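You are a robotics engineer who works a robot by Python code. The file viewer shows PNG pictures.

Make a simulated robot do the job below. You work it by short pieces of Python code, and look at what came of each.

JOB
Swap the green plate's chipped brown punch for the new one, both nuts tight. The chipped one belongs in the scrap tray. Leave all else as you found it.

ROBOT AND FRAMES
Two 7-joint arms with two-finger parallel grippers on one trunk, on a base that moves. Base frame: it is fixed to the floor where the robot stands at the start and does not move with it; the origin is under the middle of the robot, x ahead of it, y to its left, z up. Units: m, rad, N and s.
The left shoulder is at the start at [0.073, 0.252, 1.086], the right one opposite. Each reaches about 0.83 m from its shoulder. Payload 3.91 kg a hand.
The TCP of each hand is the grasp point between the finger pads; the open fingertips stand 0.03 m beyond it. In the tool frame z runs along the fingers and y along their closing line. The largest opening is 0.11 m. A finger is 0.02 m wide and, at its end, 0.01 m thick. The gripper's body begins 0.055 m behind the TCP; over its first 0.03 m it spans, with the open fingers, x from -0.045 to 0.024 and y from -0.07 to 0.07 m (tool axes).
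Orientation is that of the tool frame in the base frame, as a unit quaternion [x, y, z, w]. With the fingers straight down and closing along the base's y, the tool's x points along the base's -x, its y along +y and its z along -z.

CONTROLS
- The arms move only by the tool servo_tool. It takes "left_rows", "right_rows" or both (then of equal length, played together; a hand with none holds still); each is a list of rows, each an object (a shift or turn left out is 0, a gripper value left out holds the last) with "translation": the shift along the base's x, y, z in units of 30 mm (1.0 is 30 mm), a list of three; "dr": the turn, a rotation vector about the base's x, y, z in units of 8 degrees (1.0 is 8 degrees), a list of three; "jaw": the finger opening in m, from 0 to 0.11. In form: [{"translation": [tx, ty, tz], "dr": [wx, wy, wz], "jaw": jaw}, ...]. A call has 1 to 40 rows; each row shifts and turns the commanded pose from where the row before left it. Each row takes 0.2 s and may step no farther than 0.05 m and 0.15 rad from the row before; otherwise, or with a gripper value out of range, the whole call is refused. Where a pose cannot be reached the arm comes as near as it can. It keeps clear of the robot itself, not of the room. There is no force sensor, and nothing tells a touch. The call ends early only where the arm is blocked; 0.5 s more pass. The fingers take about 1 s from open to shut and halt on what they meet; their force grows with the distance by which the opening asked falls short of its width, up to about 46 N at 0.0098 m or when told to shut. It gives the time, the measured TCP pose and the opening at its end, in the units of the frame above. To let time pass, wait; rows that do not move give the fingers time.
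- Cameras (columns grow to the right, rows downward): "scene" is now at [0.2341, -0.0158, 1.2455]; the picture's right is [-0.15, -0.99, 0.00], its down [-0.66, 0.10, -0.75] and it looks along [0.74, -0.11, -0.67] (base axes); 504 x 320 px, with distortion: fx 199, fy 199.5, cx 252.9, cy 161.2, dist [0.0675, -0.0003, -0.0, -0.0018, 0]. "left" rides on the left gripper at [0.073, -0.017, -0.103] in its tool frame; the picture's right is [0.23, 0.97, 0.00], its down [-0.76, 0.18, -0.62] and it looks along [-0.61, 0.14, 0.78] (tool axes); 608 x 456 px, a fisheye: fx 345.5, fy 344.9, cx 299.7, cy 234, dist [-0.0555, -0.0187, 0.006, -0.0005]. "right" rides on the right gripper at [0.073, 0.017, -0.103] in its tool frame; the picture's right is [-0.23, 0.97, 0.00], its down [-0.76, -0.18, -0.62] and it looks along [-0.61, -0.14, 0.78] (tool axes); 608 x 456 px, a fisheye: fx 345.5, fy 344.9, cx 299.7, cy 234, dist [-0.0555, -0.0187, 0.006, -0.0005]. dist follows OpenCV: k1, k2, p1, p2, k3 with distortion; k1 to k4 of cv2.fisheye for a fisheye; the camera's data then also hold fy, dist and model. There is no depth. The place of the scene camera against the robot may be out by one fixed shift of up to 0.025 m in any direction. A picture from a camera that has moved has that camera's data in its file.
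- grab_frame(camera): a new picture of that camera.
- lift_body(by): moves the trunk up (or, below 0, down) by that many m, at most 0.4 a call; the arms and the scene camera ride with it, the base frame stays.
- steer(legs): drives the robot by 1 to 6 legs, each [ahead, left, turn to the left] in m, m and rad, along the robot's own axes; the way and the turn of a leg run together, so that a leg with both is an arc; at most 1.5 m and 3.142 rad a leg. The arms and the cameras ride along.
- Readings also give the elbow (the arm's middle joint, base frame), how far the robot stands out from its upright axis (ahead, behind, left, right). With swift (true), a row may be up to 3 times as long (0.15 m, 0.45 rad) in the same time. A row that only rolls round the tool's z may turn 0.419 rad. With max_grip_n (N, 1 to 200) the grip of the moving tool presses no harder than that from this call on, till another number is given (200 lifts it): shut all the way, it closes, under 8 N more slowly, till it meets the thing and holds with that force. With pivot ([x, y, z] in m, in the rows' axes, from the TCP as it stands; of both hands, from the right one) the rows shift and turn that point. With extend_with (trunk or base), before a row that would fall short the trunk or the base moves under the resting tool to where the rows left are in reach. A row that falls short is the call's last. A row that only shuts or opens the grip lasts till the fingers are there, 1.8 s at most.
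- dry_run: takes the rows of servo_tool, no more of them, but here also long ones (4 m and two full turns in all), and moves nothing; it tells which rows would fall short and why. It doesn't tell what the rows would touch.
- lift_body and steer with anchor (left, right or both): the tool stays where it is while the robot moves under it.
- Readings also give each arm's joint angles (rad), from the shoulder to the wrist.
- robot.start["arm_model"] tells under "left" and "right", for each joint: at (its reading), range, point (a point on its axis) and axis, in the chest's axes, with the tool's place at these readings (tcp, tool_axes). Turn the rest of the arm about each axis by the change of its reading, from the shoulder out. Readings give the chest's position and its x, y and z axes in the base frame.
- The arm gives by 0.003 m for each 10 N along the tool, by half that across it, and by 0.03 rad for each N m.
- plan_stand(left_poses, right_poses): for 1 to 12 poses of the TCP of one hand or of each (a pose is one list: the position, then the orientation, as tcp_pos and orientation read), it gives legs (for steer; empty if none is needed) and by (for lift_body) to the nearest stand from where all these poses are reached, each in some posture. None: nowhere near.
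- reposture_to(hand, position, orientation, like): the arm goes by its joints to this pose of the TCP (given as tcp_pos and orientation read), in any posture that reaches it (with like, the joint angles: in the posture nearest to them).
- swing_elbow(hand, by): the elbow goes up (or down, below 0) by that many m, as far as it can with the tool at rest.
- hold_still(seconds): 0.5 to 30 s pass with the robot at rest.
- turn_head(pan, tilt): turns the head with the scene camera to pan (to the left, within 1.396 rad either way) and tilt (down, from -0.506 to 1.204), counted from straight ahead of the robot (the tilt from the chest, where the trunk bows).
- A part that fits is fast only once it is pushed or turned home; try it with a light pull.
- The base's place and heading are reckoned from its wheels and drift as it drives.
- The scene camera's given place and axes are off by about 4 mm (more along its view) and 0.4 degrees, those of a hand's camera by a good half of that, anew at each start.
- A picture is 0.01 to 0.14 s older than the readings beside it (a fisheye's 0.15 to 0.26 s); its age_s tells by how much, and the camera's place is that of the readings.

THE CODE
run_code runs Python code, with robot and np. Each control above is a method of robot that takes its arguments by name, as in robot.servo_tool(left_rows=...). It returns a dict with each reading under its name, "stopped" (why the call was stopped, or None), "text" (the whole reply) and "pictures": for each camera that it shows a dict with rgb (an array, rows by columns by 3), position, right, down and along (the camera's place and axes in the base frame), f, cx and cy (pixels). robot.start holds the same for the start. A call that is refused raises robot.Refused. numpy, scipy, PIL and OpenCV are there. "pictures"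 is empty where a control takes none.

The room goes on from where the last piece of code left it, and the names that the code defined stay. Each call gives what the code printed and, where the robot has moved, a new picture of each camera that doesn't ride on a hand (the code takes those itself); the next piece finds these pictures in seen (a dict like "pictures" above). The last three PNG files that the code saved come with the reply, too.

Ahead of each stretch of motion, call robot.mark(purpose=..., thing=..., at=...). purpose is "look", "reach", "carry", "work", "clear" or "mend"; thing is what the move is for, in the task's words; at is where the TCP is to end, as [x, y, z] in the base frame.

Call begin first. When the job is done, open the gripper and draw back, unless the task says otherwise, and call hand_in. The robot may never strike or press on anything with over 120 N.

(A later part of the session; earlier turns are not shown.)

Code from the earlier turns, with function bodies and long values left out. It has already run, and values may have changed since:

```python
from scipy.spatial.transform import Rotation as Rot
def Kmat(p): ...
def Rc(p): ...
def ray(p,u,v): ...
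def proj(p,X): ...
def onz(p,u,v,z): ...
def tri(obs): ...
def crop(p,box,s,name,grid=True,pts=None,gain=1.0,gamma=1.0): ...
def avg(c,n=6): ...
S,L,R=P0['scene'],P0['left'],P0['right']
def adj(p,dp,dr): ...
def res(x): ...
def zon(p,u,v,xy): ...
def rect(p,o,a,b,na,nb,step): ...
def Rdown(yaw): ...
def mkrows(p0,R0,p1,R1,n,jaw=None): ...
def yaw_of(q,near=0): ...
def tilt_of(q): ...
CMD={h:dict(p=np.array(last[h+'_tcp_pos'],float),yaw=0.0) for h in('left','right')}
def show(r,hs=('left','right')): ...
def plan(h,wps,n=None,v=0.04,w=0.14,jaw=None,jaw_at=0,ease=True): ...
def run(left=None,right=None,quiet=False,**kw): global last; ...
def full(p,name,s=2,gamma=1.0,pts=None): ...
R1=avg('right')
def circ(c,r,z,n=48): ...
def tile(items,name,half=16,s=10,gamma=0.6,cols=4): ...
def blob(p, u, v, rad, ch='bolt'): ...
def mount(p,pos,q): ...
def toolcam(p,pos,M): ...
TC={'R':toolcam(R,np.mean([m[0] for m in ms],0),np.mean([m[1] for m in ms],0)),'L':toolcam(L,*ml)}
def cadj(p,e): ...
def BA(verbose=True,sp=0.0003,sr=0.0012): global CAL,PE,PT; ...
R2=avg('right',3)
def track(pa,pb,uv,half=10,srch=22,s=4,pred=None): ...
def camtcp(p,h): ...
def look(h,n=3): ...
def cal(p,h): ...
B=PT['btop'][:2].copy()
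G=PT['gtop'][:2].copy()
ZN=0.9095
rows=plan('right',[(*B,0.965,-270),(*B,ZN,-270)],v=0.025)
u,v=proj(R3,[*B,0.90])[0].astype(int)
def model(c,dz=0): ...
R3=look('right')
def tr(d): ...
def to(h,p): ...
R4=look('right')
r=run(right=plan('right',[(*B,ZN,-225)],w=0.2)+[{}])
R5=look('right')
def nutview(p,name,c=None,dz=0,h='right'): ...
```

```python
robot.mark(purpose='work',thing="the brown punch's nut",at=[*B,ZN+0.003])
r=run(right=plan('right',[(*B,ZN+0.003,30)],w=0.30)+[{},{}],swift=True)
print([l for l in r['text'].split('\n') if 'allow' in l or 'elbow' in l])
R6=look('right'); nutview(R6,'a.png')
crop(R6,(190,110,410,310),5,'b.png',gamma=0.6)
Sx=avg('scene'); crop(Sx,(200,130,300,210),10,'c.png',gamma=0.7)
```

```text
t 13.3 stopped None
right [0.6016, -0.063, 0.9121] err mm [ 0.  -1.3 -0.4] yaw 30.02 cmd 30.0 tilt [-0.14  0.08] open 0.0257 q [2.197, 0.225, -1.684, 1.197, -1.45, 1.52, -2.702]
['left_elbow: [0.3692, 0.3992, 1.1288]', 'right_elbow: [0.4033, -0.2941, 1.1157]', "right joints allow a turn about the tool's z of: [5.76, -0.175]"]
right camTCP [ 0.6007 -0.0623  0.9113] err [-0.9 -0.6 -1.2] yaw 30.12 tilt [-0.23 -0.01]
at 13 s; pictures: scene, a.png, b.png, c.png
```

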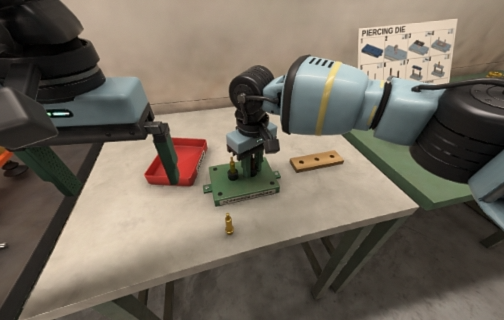

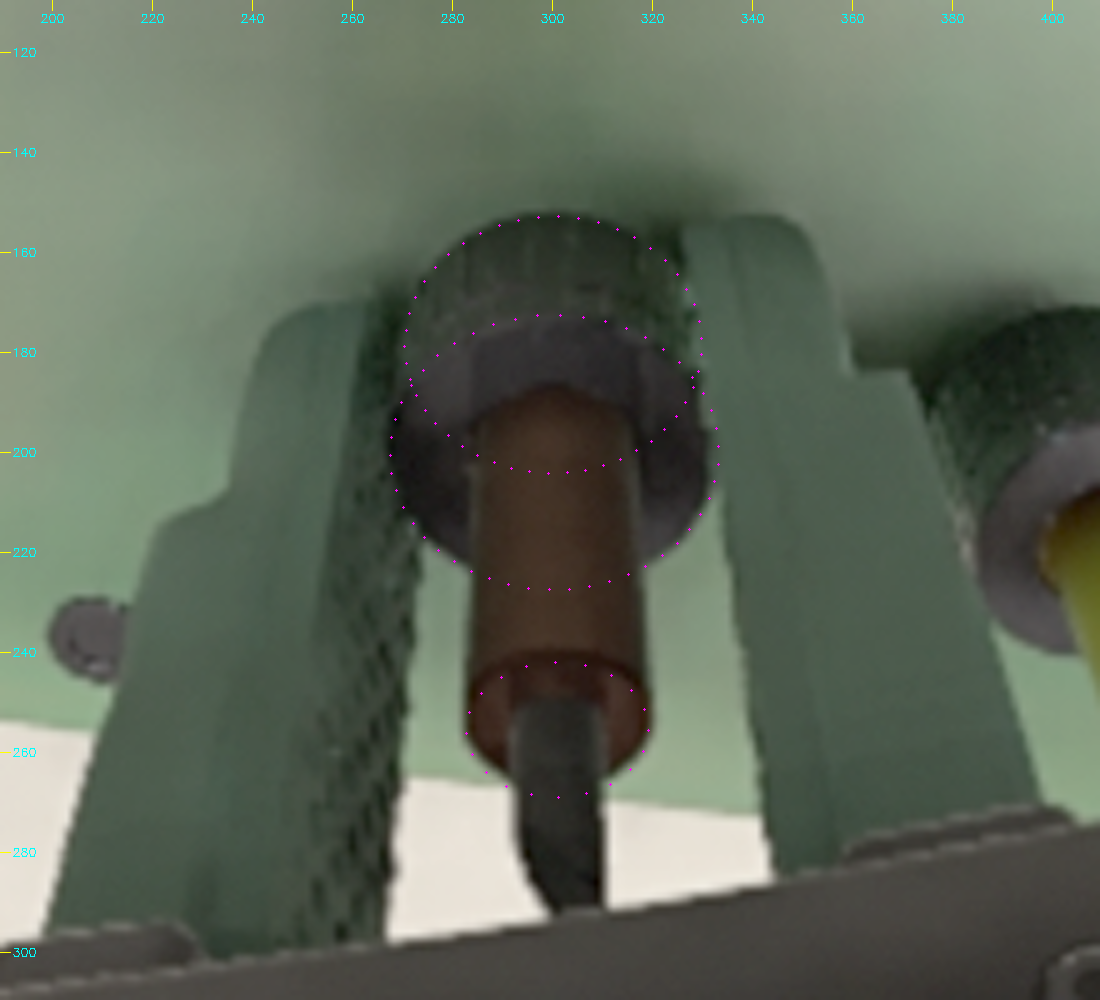

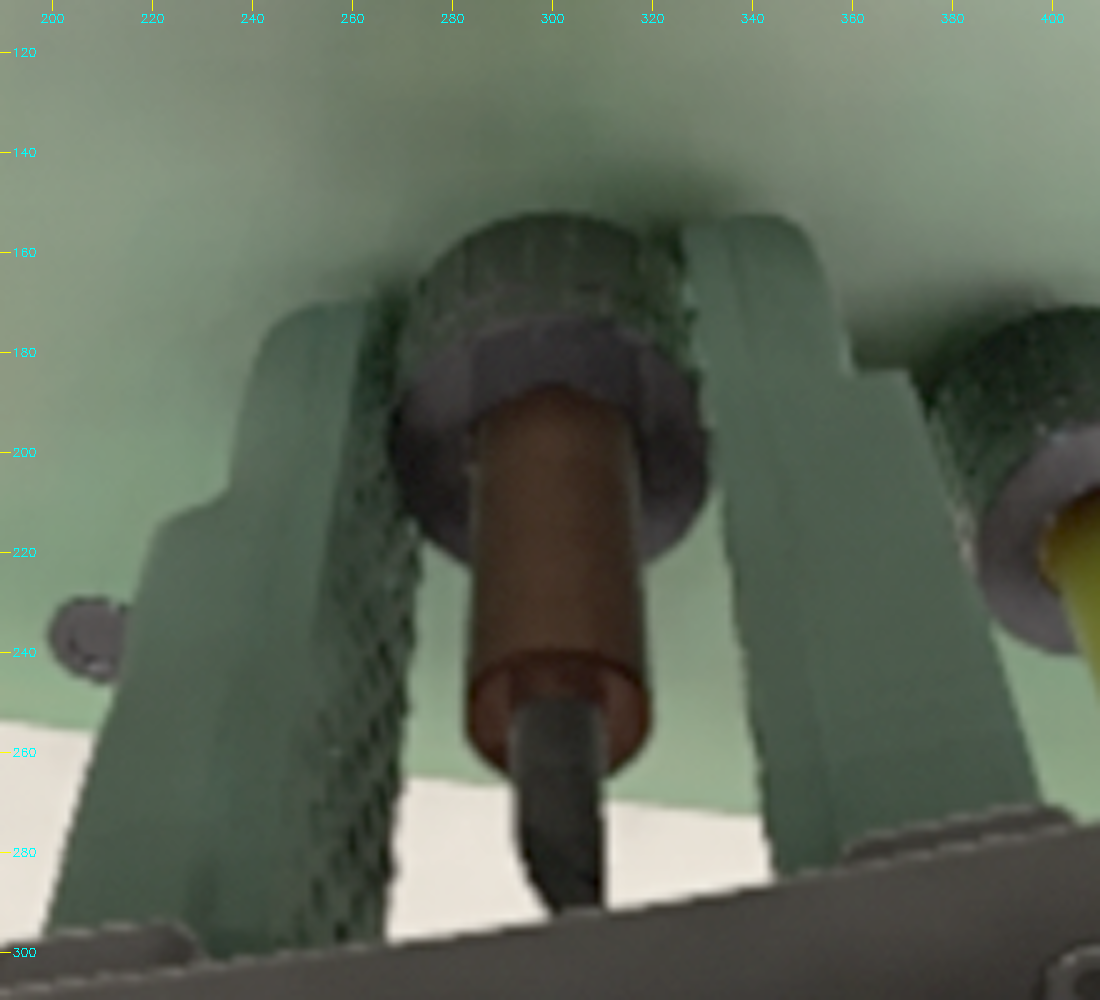

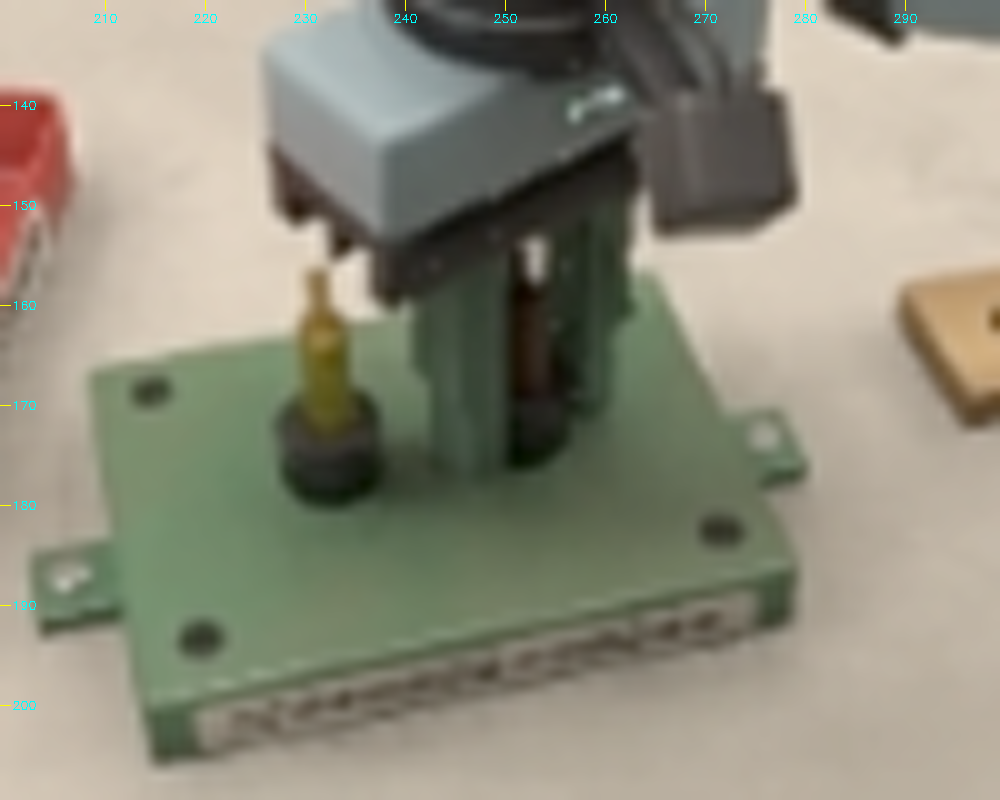

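```python
r=run(right=[{'translation':tr([0,0,0.003])},{},{}])
R7=look('right')
for nm,uv,hf in(('shoulder',(301,248),14),('nut',(301,170),14),('gold',(398,205),14)): print(nm,uv,track(R6,R7,uv,half=hf,srch=12,s=8))
nutview(R7,'a.png')
```

```text
t 14.0 stopped None
right [0.6016, -0.0629, 0.9121] err mm [ 0.  -1.2 -3.4] yaw 30.02 cmd 30.0 tilt [-0.25  0.05] open 0.0257 q [2.199, 0.225, -1.684, 1.201, -1.45, 1.52, -2.698]
right camTCP [ 0.5997 -0.0622  0.9119] err [-1.8 -0.5 -3.6] yaw 30.09 tilt [-0.31  0.  ]
shoulder (301, 248) ((301.0, 247.875), 0.979)
nut (301, 170) ((301.0, 170.25), 0.837)
gold (398, 205) ((398.125, 205.5), 0.955)
at 14 s; pictures: scene, a.png
```

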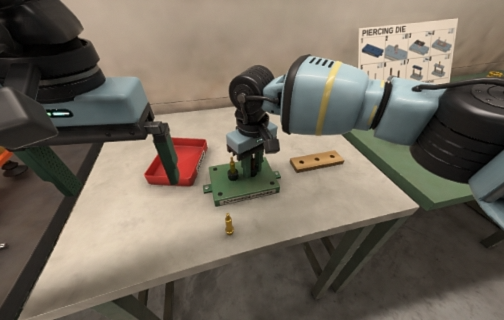

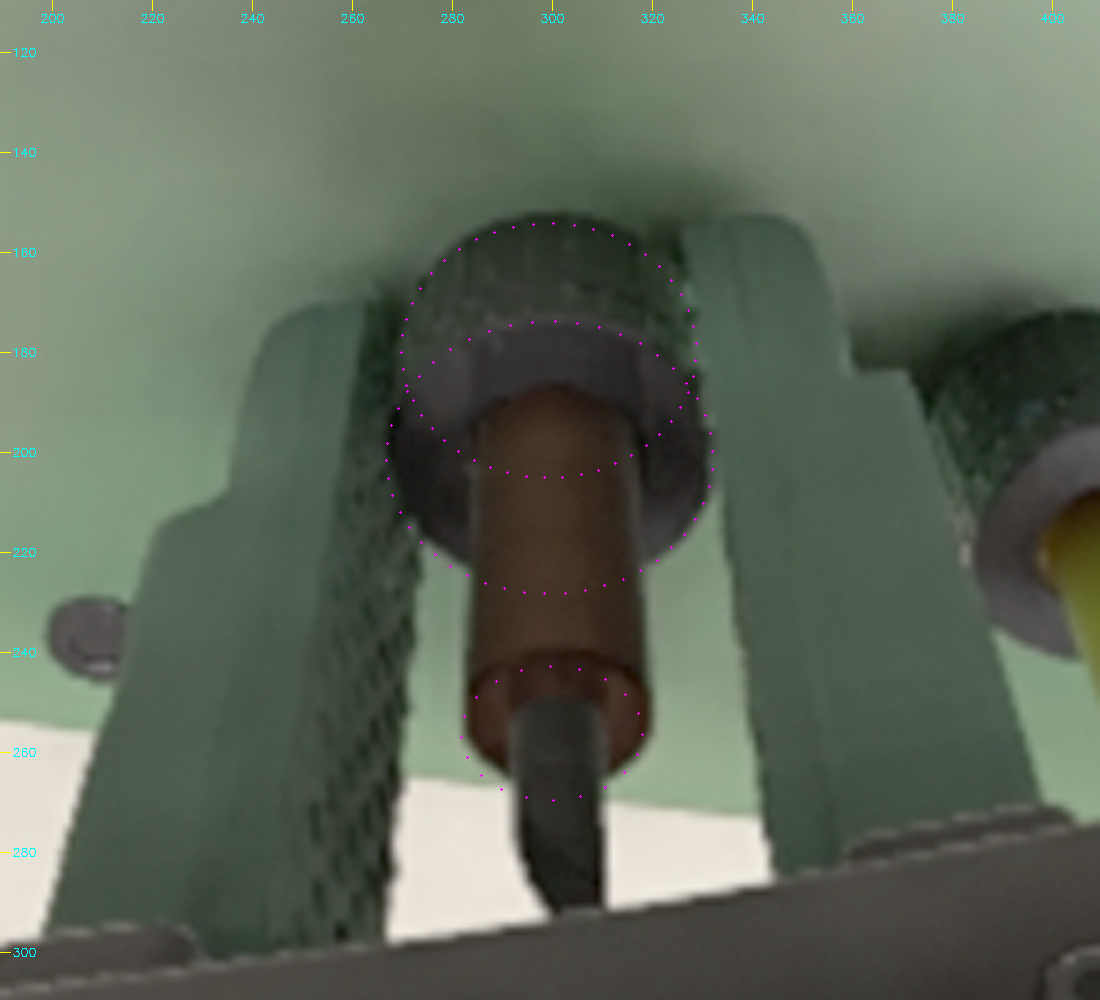

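```python
def regrip(yaw,z,c=None,op=0.036,close=True):
    c=B if c is None else c
    rows=[dict(to('right',[*c,z]),jaw=op),{}]
    p0=CMD['right']['p'].copy(); CMD['right']['p']=np.array([*c,z]); rr=plan('right',[(*c,z,yaw)],w=0.39); CMD['right']['p']=p0
    rows+=[{'dr':w['dr']} for w in rr]
    if close: rows+=[{},{'jaw':0.0},{}]
    return run(right=rows)
robot.mark(purpose='work',thing="the brown punch's nut",at=[*B,0.9155])
r=regrip(-270,0.9115)
R8=look('right'); nutview(R8,'a.png')
r=run(right=plan('right',[(*B,0.9160,30)],w=0.36)+[{},{}],swift=True)
R9=look('right'); nutview(R9,'b.png')
for nm,uv,hf in(('shoulder',(301,248),14),('nut',(301,170),14),('gold',(398,205),14)): print(nm,uv,track(R6,R9,uv,half=hf,srch=15,s=8))
```

```text
t 18.6 stopped None
right [0.6016, -0.0625, 0.9119] err mm [ 0.  -0.8  0.4] yaw -270.08 cmd -270.0 tilt [0.16 0.16] open 0.0257 q [2.407, 0.166, -2.053, 1.203, -1.124, 1.299, 2.475]
right camTCP [ 0.6017 -0.0625  0.9104] err [ 0.2 -0.8 -1.1] yaw -270.09 tilt [-0.04  0.  ]
t 22.4 stopped None
right [0.6017, -0.0619, 0.9121] err mm [ 0.1 -0.2 -3.9] yaw 30.38 cmd 30.0 tilt [-0.36  0.02] open 0.0257 q [2.211, 0.223, -1.702, 1.197, -1.431, 1.511, -2.709]
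right camTCP [ 0.601  -0.0608  0.9113] err [-0.5  0.9 -4.7] yaw 30.33 tilt [-0.43  0.  ]
shoulder (301, 248) ((301.0, 249.0), 0.866)
nut (301, 170) ((298.875, 171.375), 0.788)
gold (398, 205) ((398.25, 206.0), 0.94)
at 22 s; pictures: scene, a.png, b.png
```

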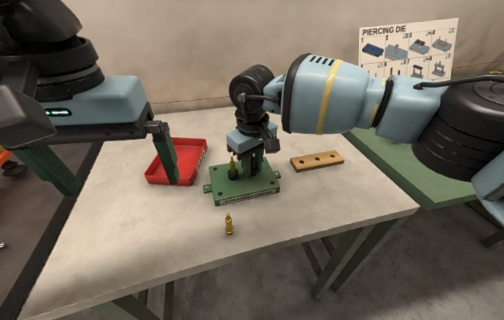

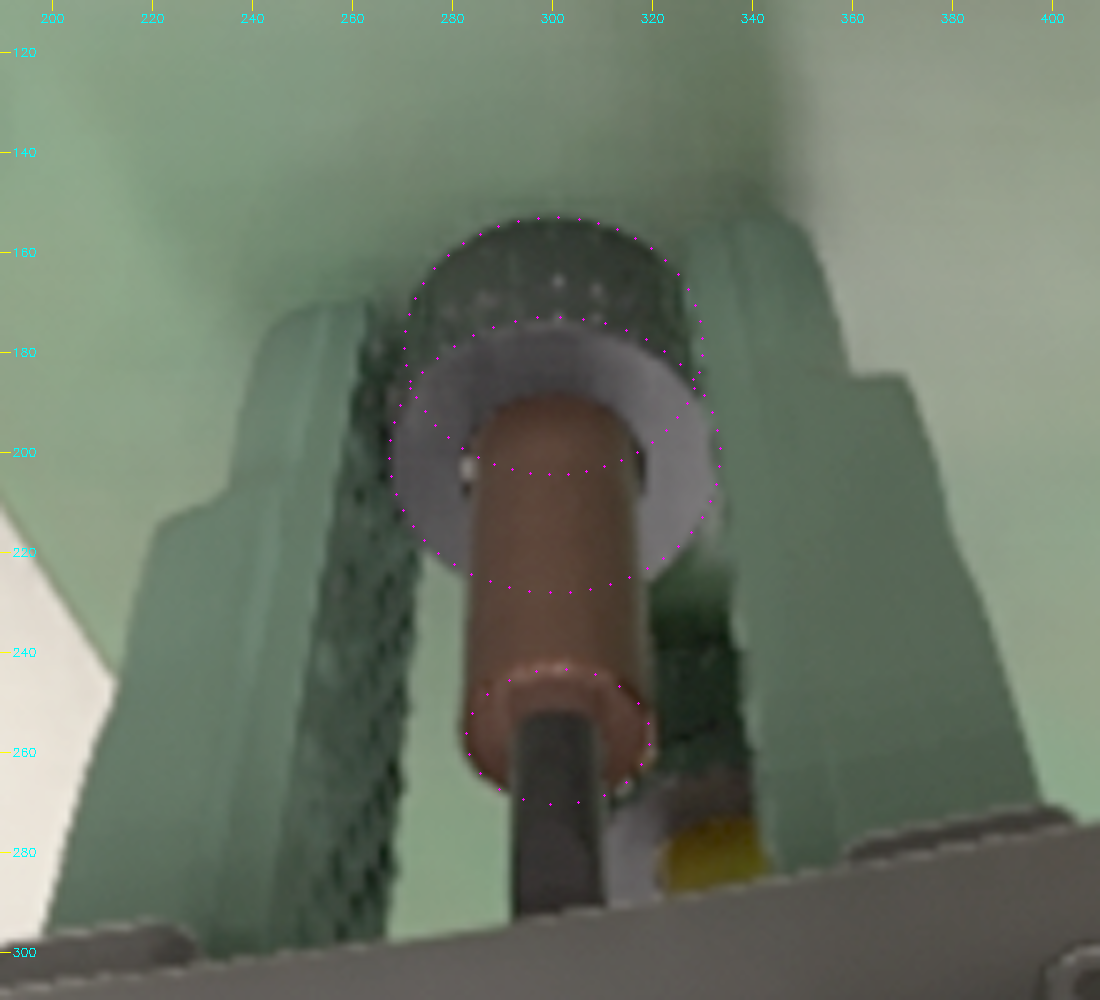

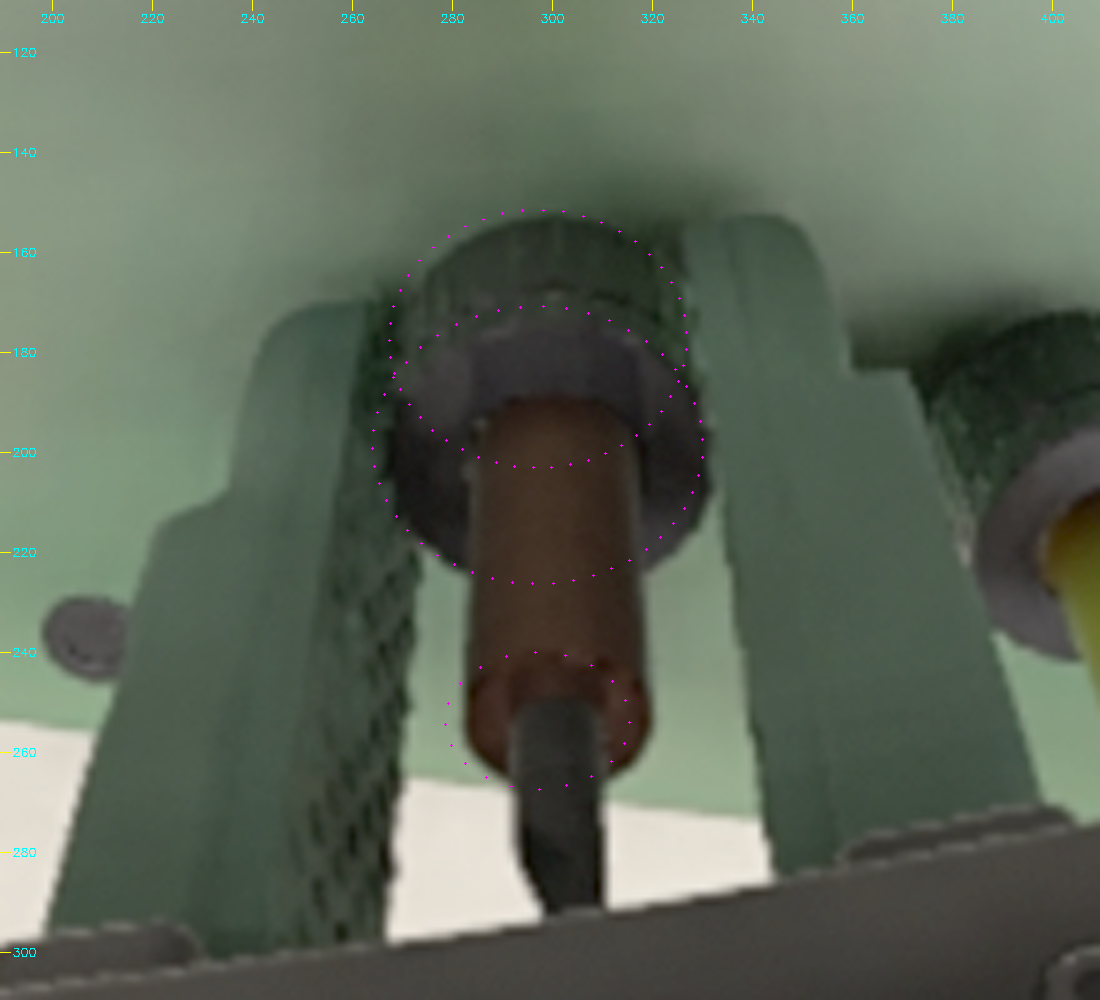

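```python
robot.mark(purpose='work',thing="the brown punch's nut",at=[*B,0.9175])
r=regrip(-270,0.9125)
R10=look('right'); nutview(R10,'a.png')
r=run(right=plan('right',[(*B,0.9175,30)],w=0.36)+[{},{}],swift=True)
R11=look('right'); nutview(R11,'b.png')
for nm,uv,hf in(('shoulder',(301,248),14),('nut',(301,185),14),('gold',(398,205),14)): print(nm,uv,track(R6,R11,uv,half=hf,srch=15,s=8))
for nm,uv,hf in(('shoulder',(301,250),14),('nut',(301,187),14),('gold',(332,272),10)): print(nm,uv,track(R4,R8,uv,half=hf,srch=15,s=8),track(R4,R10,uv,half=hf,srch=15,s=8))
```

```text
t 27.1 stopped None
right [0.6017, -0.0615, 0.913] err mm [0.1 0.2 0.5] yaw -270.16 cmd -270.0 tilt [ 0.08 -0.08] open 0.0258 q [2.405, 0.169, -2.037, 1.203, -1.138, 1.311, 2.48]
right camTCP [ 0.602  -0.0626  0.9125] err [ 0.4 -0.9 -0. ] yaw -270.05 tilt [ 0.11 -0.12]
t 30.8 stopped None
right [0.6008, -0.062, 0.9142] err mm [-0.8 -0.3 -3.3] yaw 30.38 cmd 30.0 tilt [-0.3 -0.2] open 0.0258 q [2.225, 0.222, -1.703, 1.199, -1.426, 1.518, -2.707]
right camTCP [ 0.6015 -0.0615  0.9127] err [-0.   0.2 -4.8] yaw 30.36 tilt [-0.31 -0.3 ]
shoulder (301, 248) ((300.25, 244.625), 0.833)
nut (301, 185) ((301.25, 184.25), 0.9)
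gold (398, 205) ((397.125, 203.25), 0.941)
shoulder (301, 250) ((300.625, 250.625), 0.953) ((300.25, 246.25), 0.923)
nut (301, 187) ((301.125, 188.375), 0.961) ((300.875, 186.625), 0.971)
gold (332, 272) ((332.0, 272.375), 0.957) ((331.625, 270.625), 0.929)
at 31 s; pictures: scene, a.png, b.png
```

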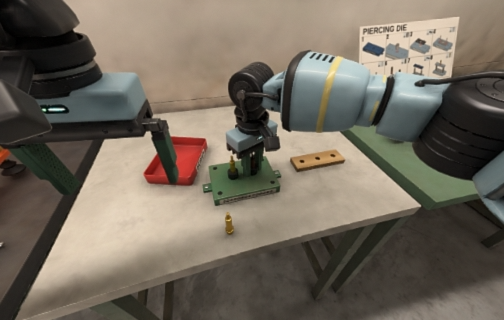

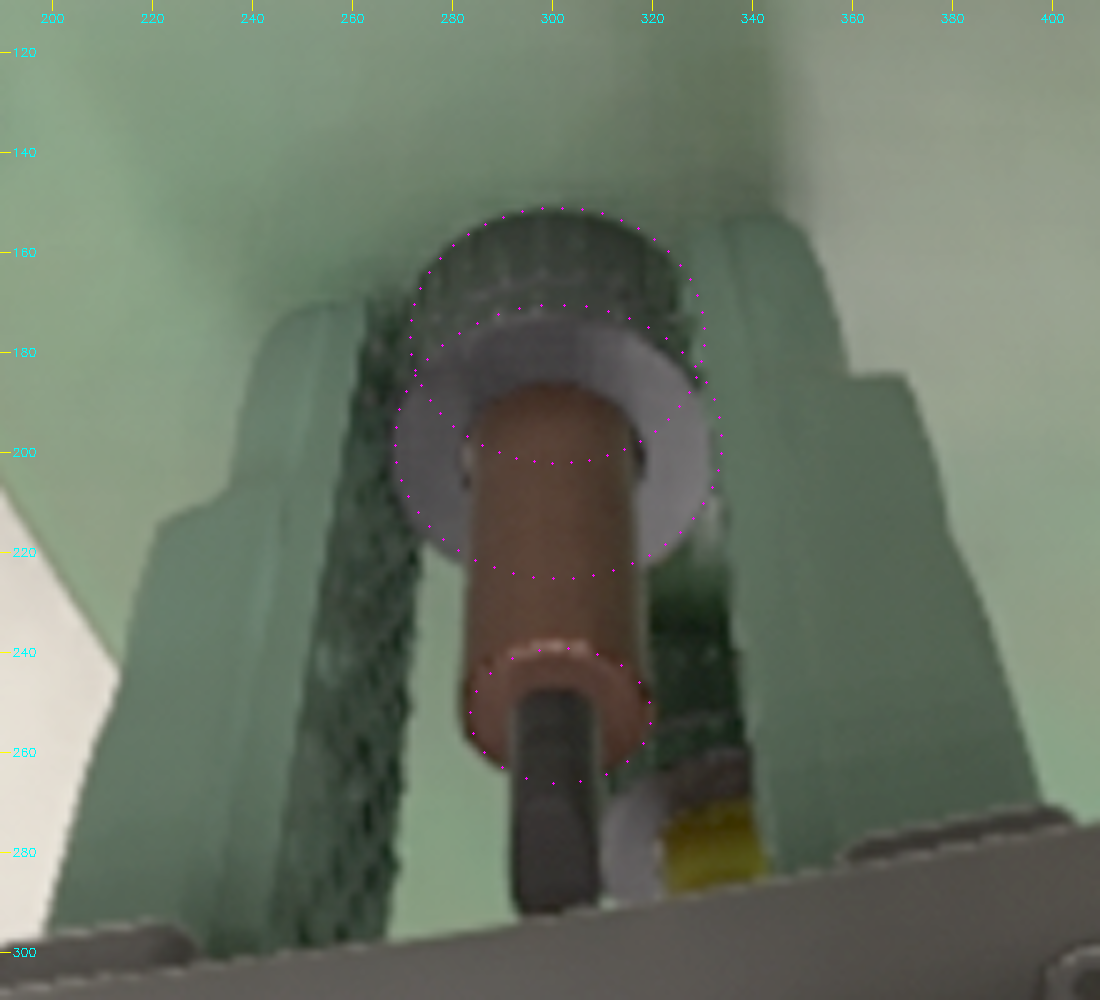

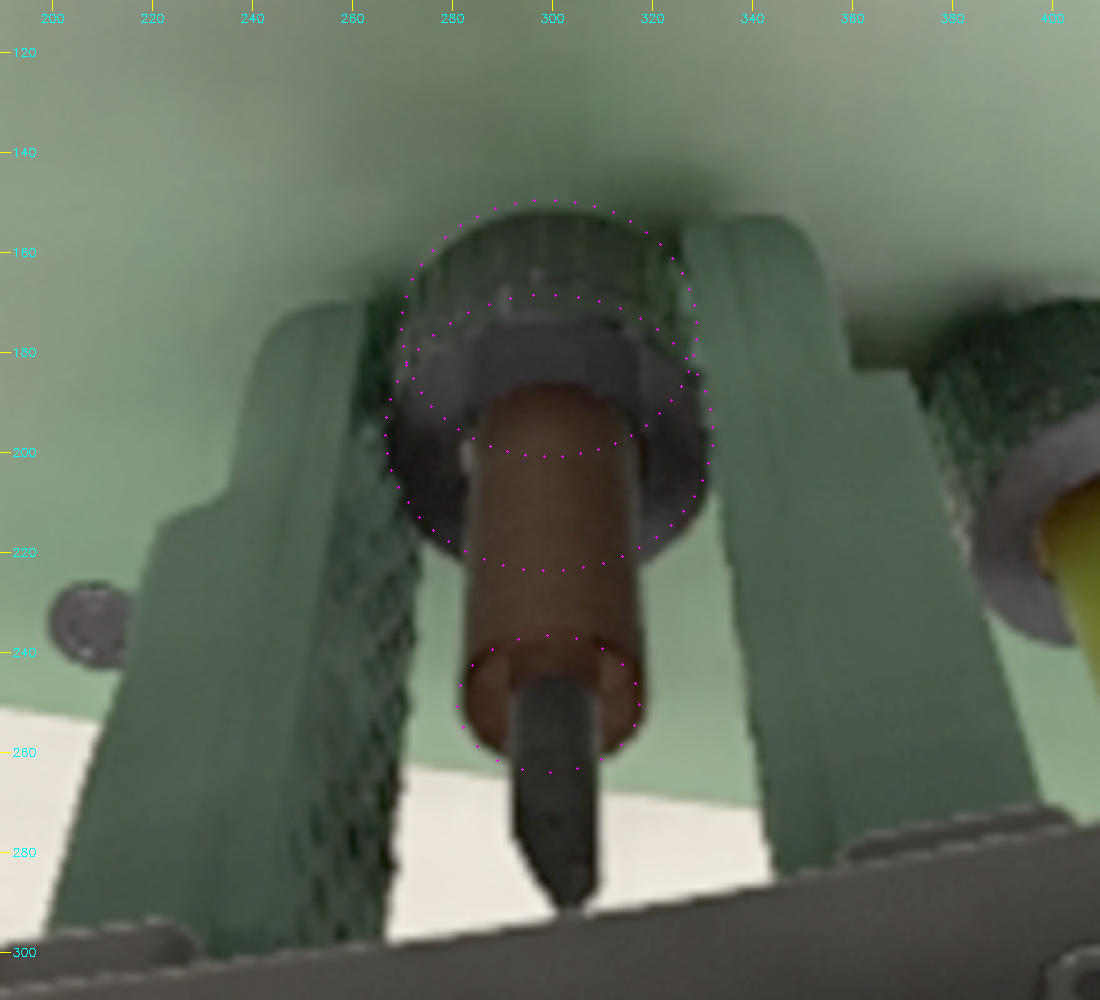

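```python
robot.mark(purpose='work',thing="the brown punch's nut",at=[*B,0.9185])
r=regrip(-270,0.9130)
R12=look('right'); nutview(R12,'a.png')
r=run(right=plan('right',[(*B,0.9185,30)],w=0.36)+[{},{}],swift=True)
R13=look('right'); nutview(R13,'b.png')
for nm,uv,hf in(('shoulder',(301,248),14),('nut',(301,185),14),('gold',(398,205),14)): print(nm,uv,track(R6,R13,uv,half=hf,srch=20,s=8))
for nm,uv,hf in(('shoulder',(301,250),14),('nut',(301,187),14),('gold',(332,272),10)): print(nm,uv,track(R4,R12,uv,half=hf,srch=15,s=8))
```

```text
t 35.3 stopped None
right [0.603, -0.0616, 0.9123] err mm [ 1.4  0.1 -0.7] yaw -269.76 cmd -270.0 tilt [ 0.   -0.16] open 0.0258 q [2.375, 0.175, -2.004, 1.197, -1.173, 1.33, 2.482]
right camTCP [ 0.6005 -0.0621  0.9131] err [-1.1 -0.4  0.1] yaw -269.71 tilt [-0.08 -0.22]
t 39.1 stopped None
right [0.6026, -0.0616, 0.9127] err mm [ 1.   0.1 -5.8] yaw 30.27 cmd 30.0 tilt [-0.3 -0.2] open 0.0258 q [2.21, 0.223, -1.679, 1.199, -1.447, 1.531, -2.702]
right camTCP [ 0.6014 -0.0619  0.9131] err [-0.1 -0.2 -5.4] yaw 30.22 tilt [-0.31 -0.23]
shoulder (301, 248) ((300.25, 244.875), 0.825)
nut (301, 185) ((300.0, 185.375), 0.922)
gold (398, 205) ((397.5, 202.875), 0.94)
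shoulder (301, 250) ((300.125, 246.25), 0.948)
nut (301, 187) ((301.0, 187.375), 0.953)
gold (332, 272) ((331.5, 270.375), 0.942)
at 39 s; pictures: scene, a.png, b.png
```

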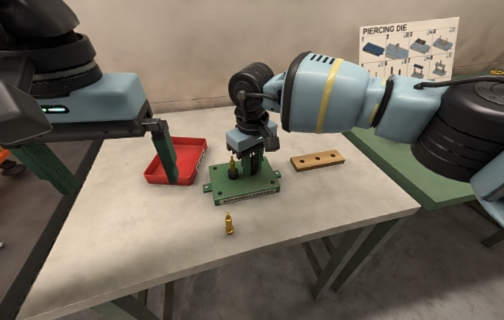

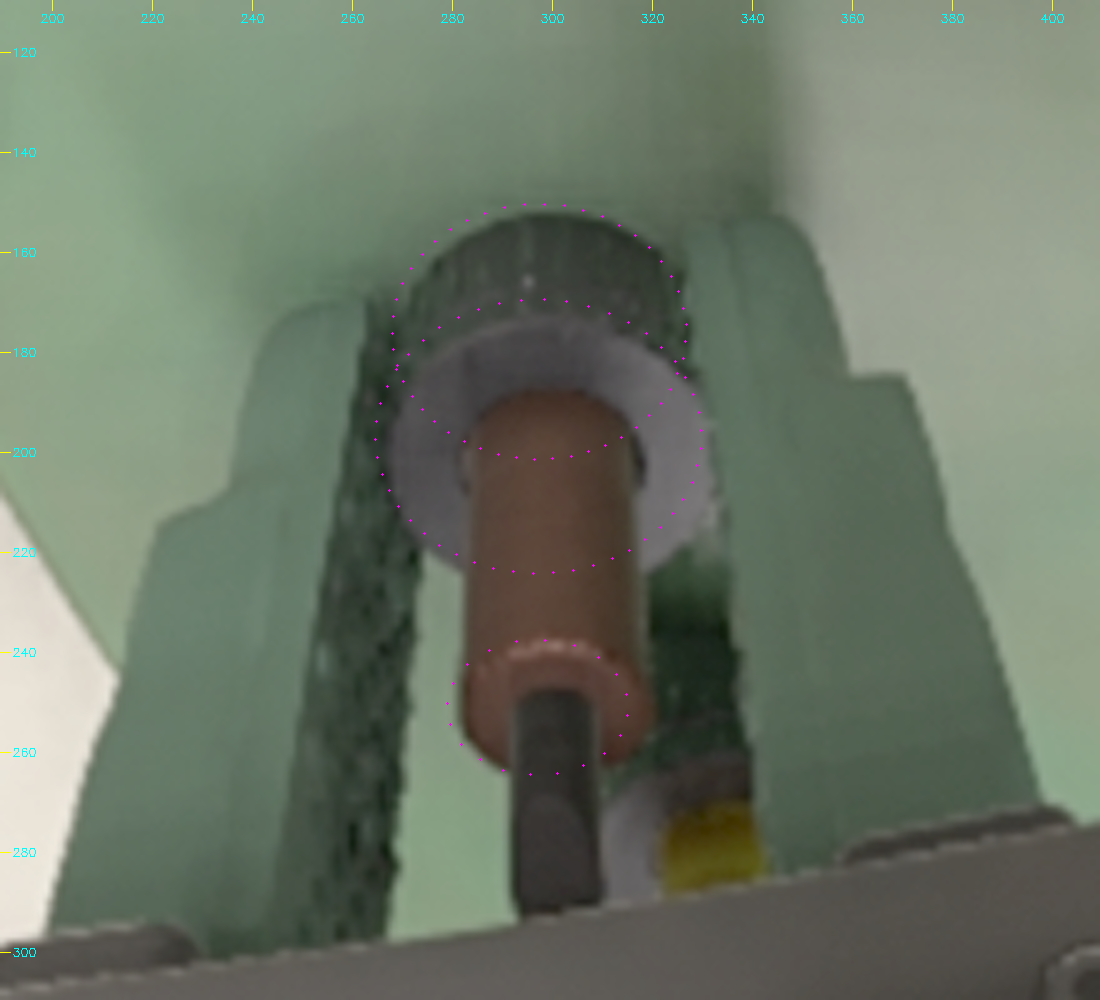

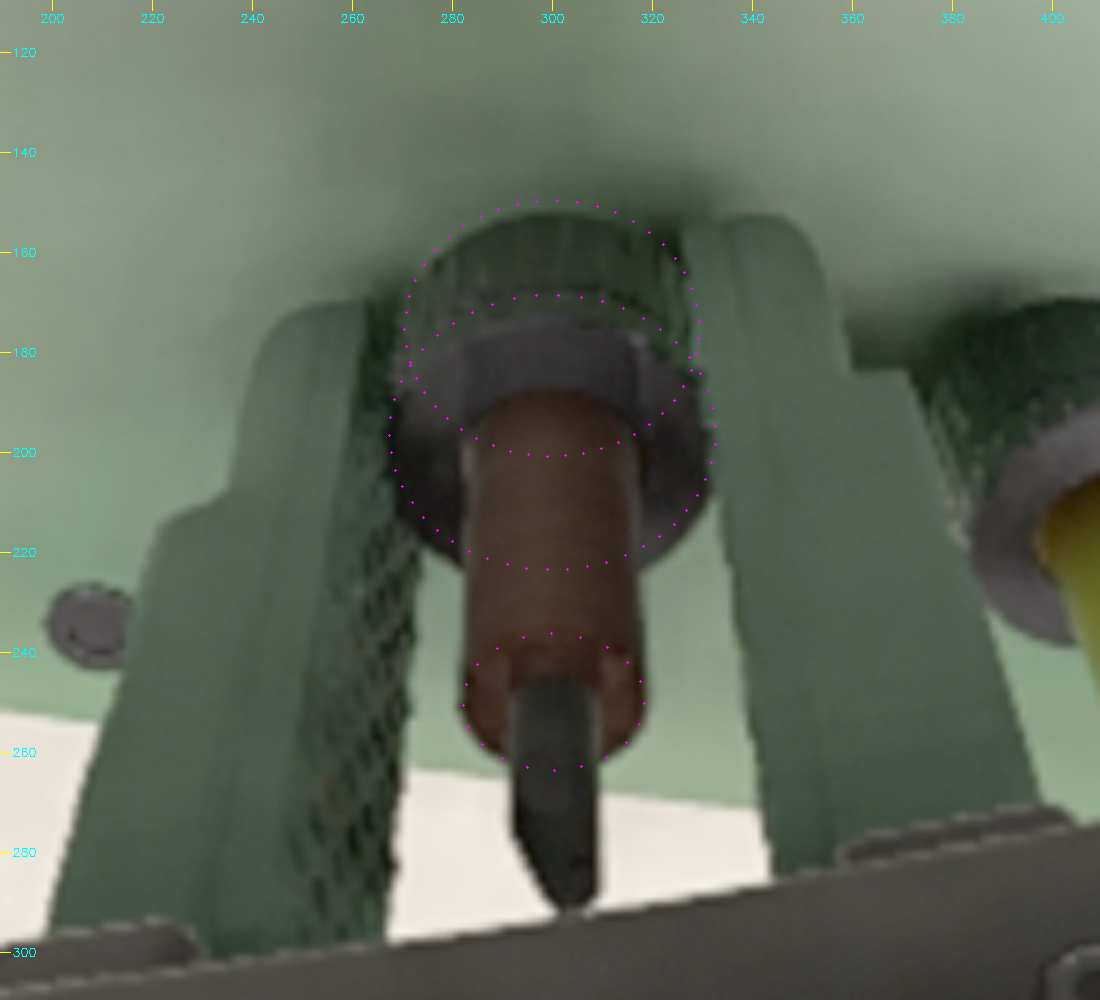

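```python
def rise(p,ref):
    a=track(ref,p,(301,249),half=14,srch=24,s=8); b=track(ref,p,(301,186),half=14,srch=12,s=8)
    hs=-(a[0][1]-249)/2.0; ns=(b[0][1]-186)/1.3
    print('hand up',round(hs,2),'nut in hand',round(ns,2),'nut up',round(hs+ns,2),a[1],b[1])
robot.mark(purpose='work',thing="the brown punch's nut",at=[*B,0.9185])
r=regrip(-270,0.9135)
R14=look('right'); nutview(R14,'a.png'); rise(R14,R4)
r=run(right=plan('right',[(*B,0.9185,30)],w=0.36)+[{},{}],swift=True)
R15=look('right'); nutview(R15,'b.png'); rise(R15,R6)
```

```text
t 43.6 stopped None
right [0.6018, -0.0617, 0.9139] err mm [0.2 0.  0.4] yaw -269.68 cmd -270.0 tilt [0.32 0.  ] open 0.0258 q [2.382, 0.176, -1.998, 1.201, -1.173, 1.333, 2.484]
right camTCP [ 0.6014 -0.0608  0.9128] err [-0.1  1.  -0.7] yaw -269.74 tilt [-0.03 -0.09]
hand up 2.25 nut in hand 0.58 nut up 2.83 0.948 0.913
t 47.3 stopped None
right [0.6006, -0.0623, 0.9165] err mm [-1.  -0.6 -2. ] yaw 30.13 cmd 30.0 tilt [0.05 0.25] open 0.0257 q [2.197, 0.229, -1.663, 1.206, -1.463, 1.532, -2.697]
right camTCP [ 0.6006 -0.062   0.9164] err [-1.  -0.2 -2.1] yaw 30.05 tilt [0.04 0.12]
hand up 4.19 nut in hand 1.25 nut up 5.44 0.794 0.864
at 47 s; pictures: scene, a.png, b.png
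```

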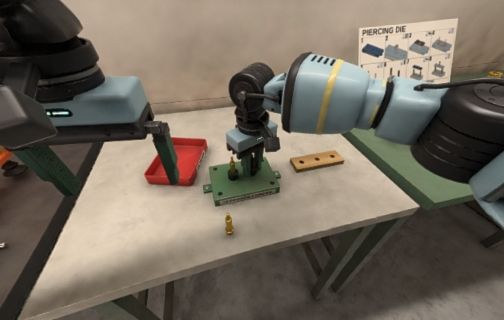

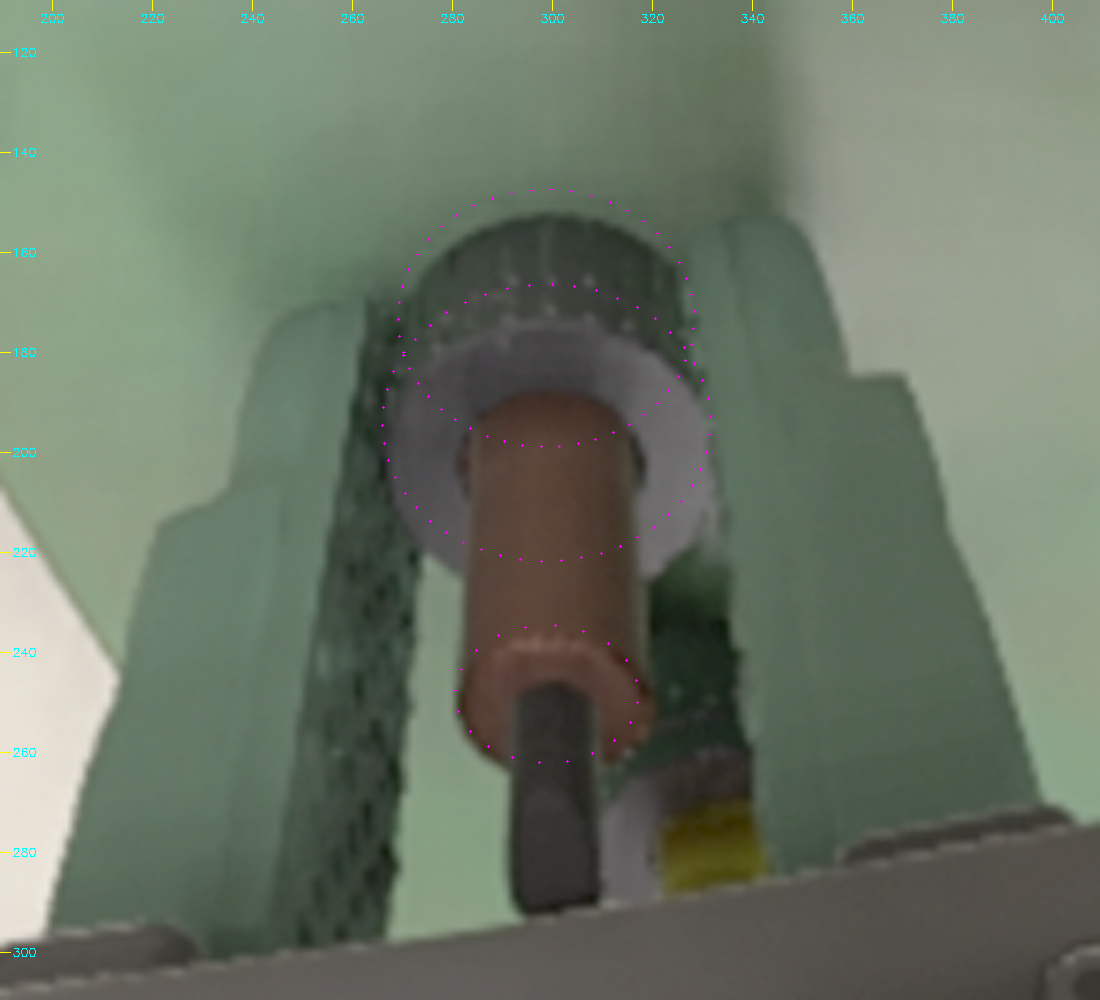

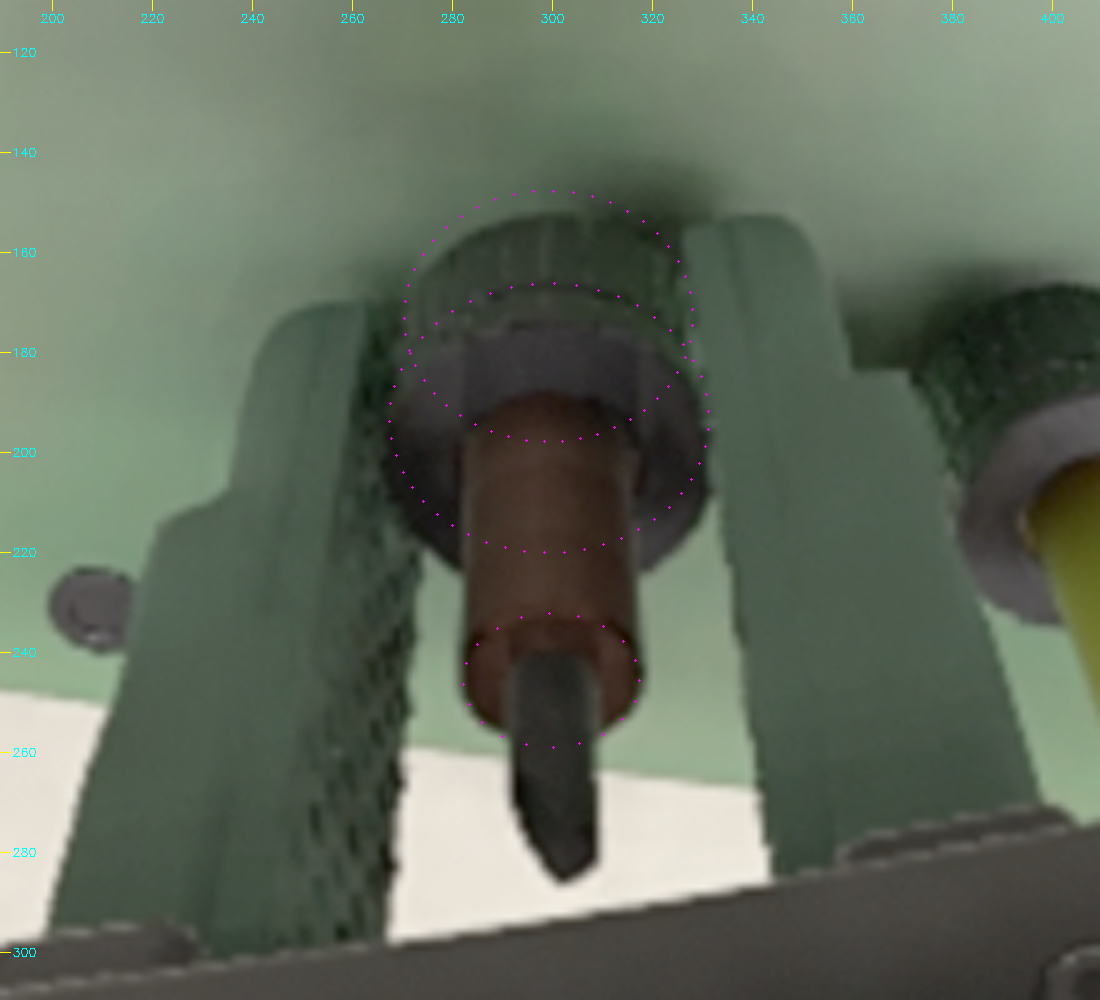

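```python
robot.mark(purpose='carry',thing="the nut, off the brown punch",at=[*B,1.0])
r=run(right=plan('right',[(*B,0.938,30)],v=0.005)+[{},{}])
R16=look('right'); nutview(R16,'a.png')
Sx=avg('scene'); crop(Sx,(200,130,300,210),10,'c.png',gamma=0.7)
```

```text
t 48.8 stopped None
right [0.6021, -0.0626, 0.9373] err mm [ 0.5 -0.9 -0.7] yaw 29.91 cmd 30.0 tilt [0.11 0.03] open 0.0257 q [2.258, 0.225, -1.681, 1.196, -1.408, 1.55, -2.705]
right camTCP [ 0.6013 -0.0616  0.9357] err [-0.2  0.2 -2.3] yaw 30.08 tilt [0.01 0.16]
at 49 s; pictures: scene, a.png, c.png
```

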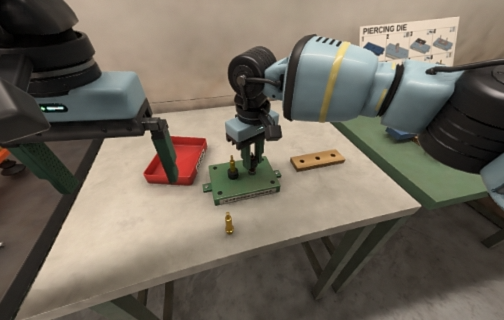

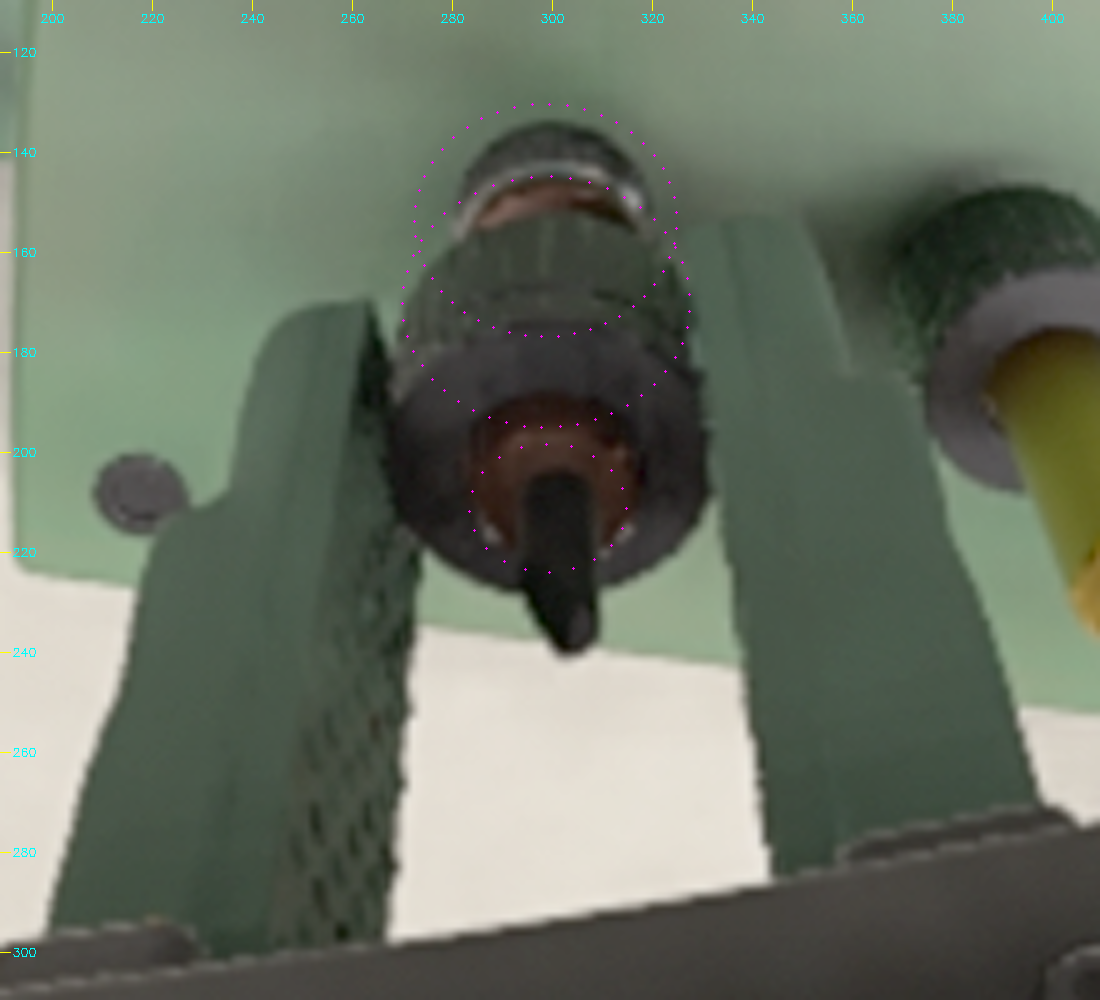

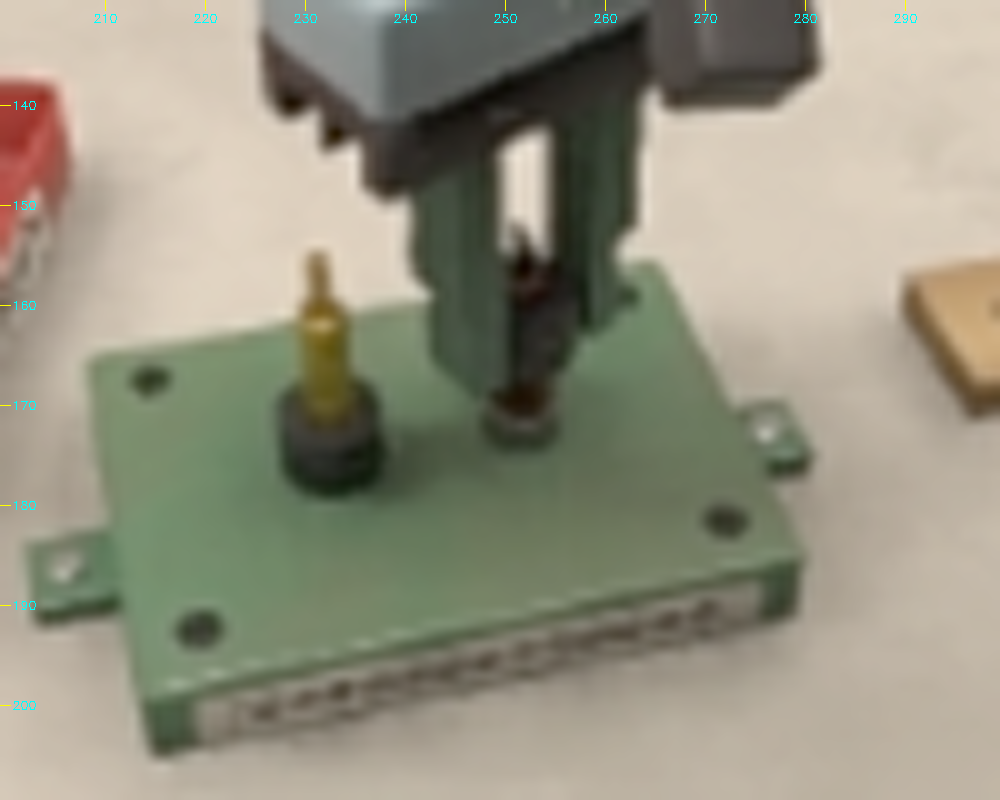

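```python
import copy
def seq(h,*parts):
    """chain plans: each part is (wps,kwargs)"""
    c0=copy.deepcopy(CMD[h]); rows=[]
    for wps,kw in parts:
        rows+=plan(h,wps,**kw); CMD[h]['p']=np.array(wps[-1][:3],float); CMD[h]['yaw']=np.radians(wps[-1][3])
    CMD[h]=c0; return rows
WAIT=(0.60,-0.26,1.0,30)
rr=seq('right',([(*B,0.955,30)],dict(n=2,ease=False)),([(*B,0.992,30),(0.601,-0.12,1.003,30),WAIT],dict(v=0.035)))
lr=[{}]*6+plan('left',[(0.585,-0.04,1.01,0),(*B,0.988,0)],v=0.038,jaw=0.036)
n=max(len(rr),len(lr)); rr+=[{}]*(n-len(rr)); lr+=[{}]*(n-len(lr)); print(n)
print(robot.dry_run(left_rows=lr,right_rows=rr)['text'])
```

```text
14
every row is in reach
at 49 s; pictures: scene
```

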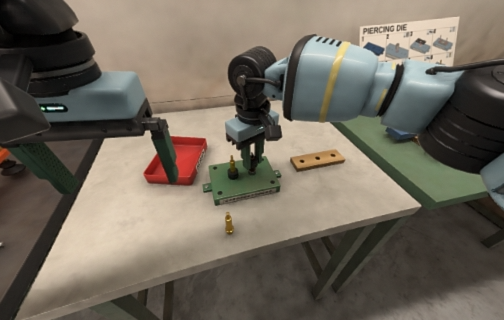

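```python
def pathof(h,rows): return CMD[h]['p']+np.cumsum([np.array(w.get('translation',[0,0,0]))*0.03 for w in rows],0)
pr_,pl_=pathof('right',rr),pathof('left',lr)
print(np.c_[pr_,pl_,np.linalg.norm((pr_-pl_)[:,:2],axis=1)].round(3))
i=np.argmax(np.abs(pr_[:,1]-B[1])>0.001)
assert pr_[i-1,2]>0.98, pr_[i-1]
robot.mark(purpose='reach',thing="the chipped brown punch (the right hand holds its nut aside)",at=[*B,0.93])
r=run(left=lr+[{},{}],right=rr+[{},{}])
L1=look('left'); R17=look('right')
full(L1,'a.png'); full(R17,'b.png')
```

```text
[[ 6.020e-01 -6.200e-02  9.460e-01  4.440e-01  1.310e-01  1.075e+00
   2.490e-01]
 [ 6.020e-01 -6.200e-02  9.550e-01  4.440e-01  1.310e-01  1.075e+00
   2.490e-01]
 [ 6.020e-01 -6.200e-02  9.710e-01  4.440e-01  1.310e-01  1.075e+00
   2.490e-01]
 [ 6.020e-01 -6.200e-02  9.930e-01  4.440e-01  1.310e-01  1.075e+00
   2.490e-01]
 [ 6.010e-01 -9.000e-02  1.001e+00  4.440e-01  1.310e-01  1.075e+00
   2.710e-01]
 [ 6.010e-01 -1.260e-01  1.003e+00  4.440e-01  1.310e-01  1.075e+00
   3.020e-01]
 [ 6.010e-01 -1.570e-01  1.003e+00  4.560e-01  1.180e-01  1.074e+00
   3.110e-01]
 [ 6.000e-01 -1.880e-01  1.003e+00  4.810e-01  8.800e-02  1.070e+00
   3.010e-01]
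 [ 6.000e-01 -2.190e-01  1.002e+00  5.070e-01  5.700e-02  1.061e+00
   2.920e-01]
 [ 6.000e-01 -2.470e-01  1.001e+00  5.310e-01  2.800e-02  1.049e+00
   2.830e-01]
 [ 6.000e-01 -2.600e-01  1.000e+00  5.540e-01 -1.000e-03  1.034e+00
   2.630e-01]
 [ 6.000e-01 -2.600e-01  1.000e+00  5.760e-01 -2.800e-02  1.017e+00
   2.330e-01]
 [ 6.000e-01 -2.600e-01  1.000e+00  5.940e-01 -5.200e-02  9.990e-01
   2.080e-01]
 [ 6.000e-01 -2.600e-01  1.000e+00  6.020e-01 -6.200e-02  9.880e-01
   1.980e-01]]
t 52.1 stopped None
left [0.6021, -0.0601, 0.9845] err mm [ 0.5  1.6 -3.5] yaw 0.0 cmd 0.0 tilt [0. 0.] open 0.0362 q [2.285, -0.188, -1.604, 0.709, -1.405, 1.662, -2.239]
right [0.6003, -0.2624, 0.9999] err mm [ 0.3 -2.4 -0.1] yaw 29.91 cmd 30.0 tilt [0.11 0.03] open 0.0257 q [2.346, 0.665, -1.649, 1.353, -1.401, 1.677, -2.976]
left camTCP [ 0.6014 -0.0629  0.9838] err [-0.1 -1.1 -4.2] yaw 0.06 tilt [ 0.02 -0.03]
right camTCP [ 0.5993 -0.262   0.9975] err [-0.7 -2.  -2.5] yaw 29.97 tilt [0.07 0.14]
at 52 s; pictures: scene, a.png, b.png
```

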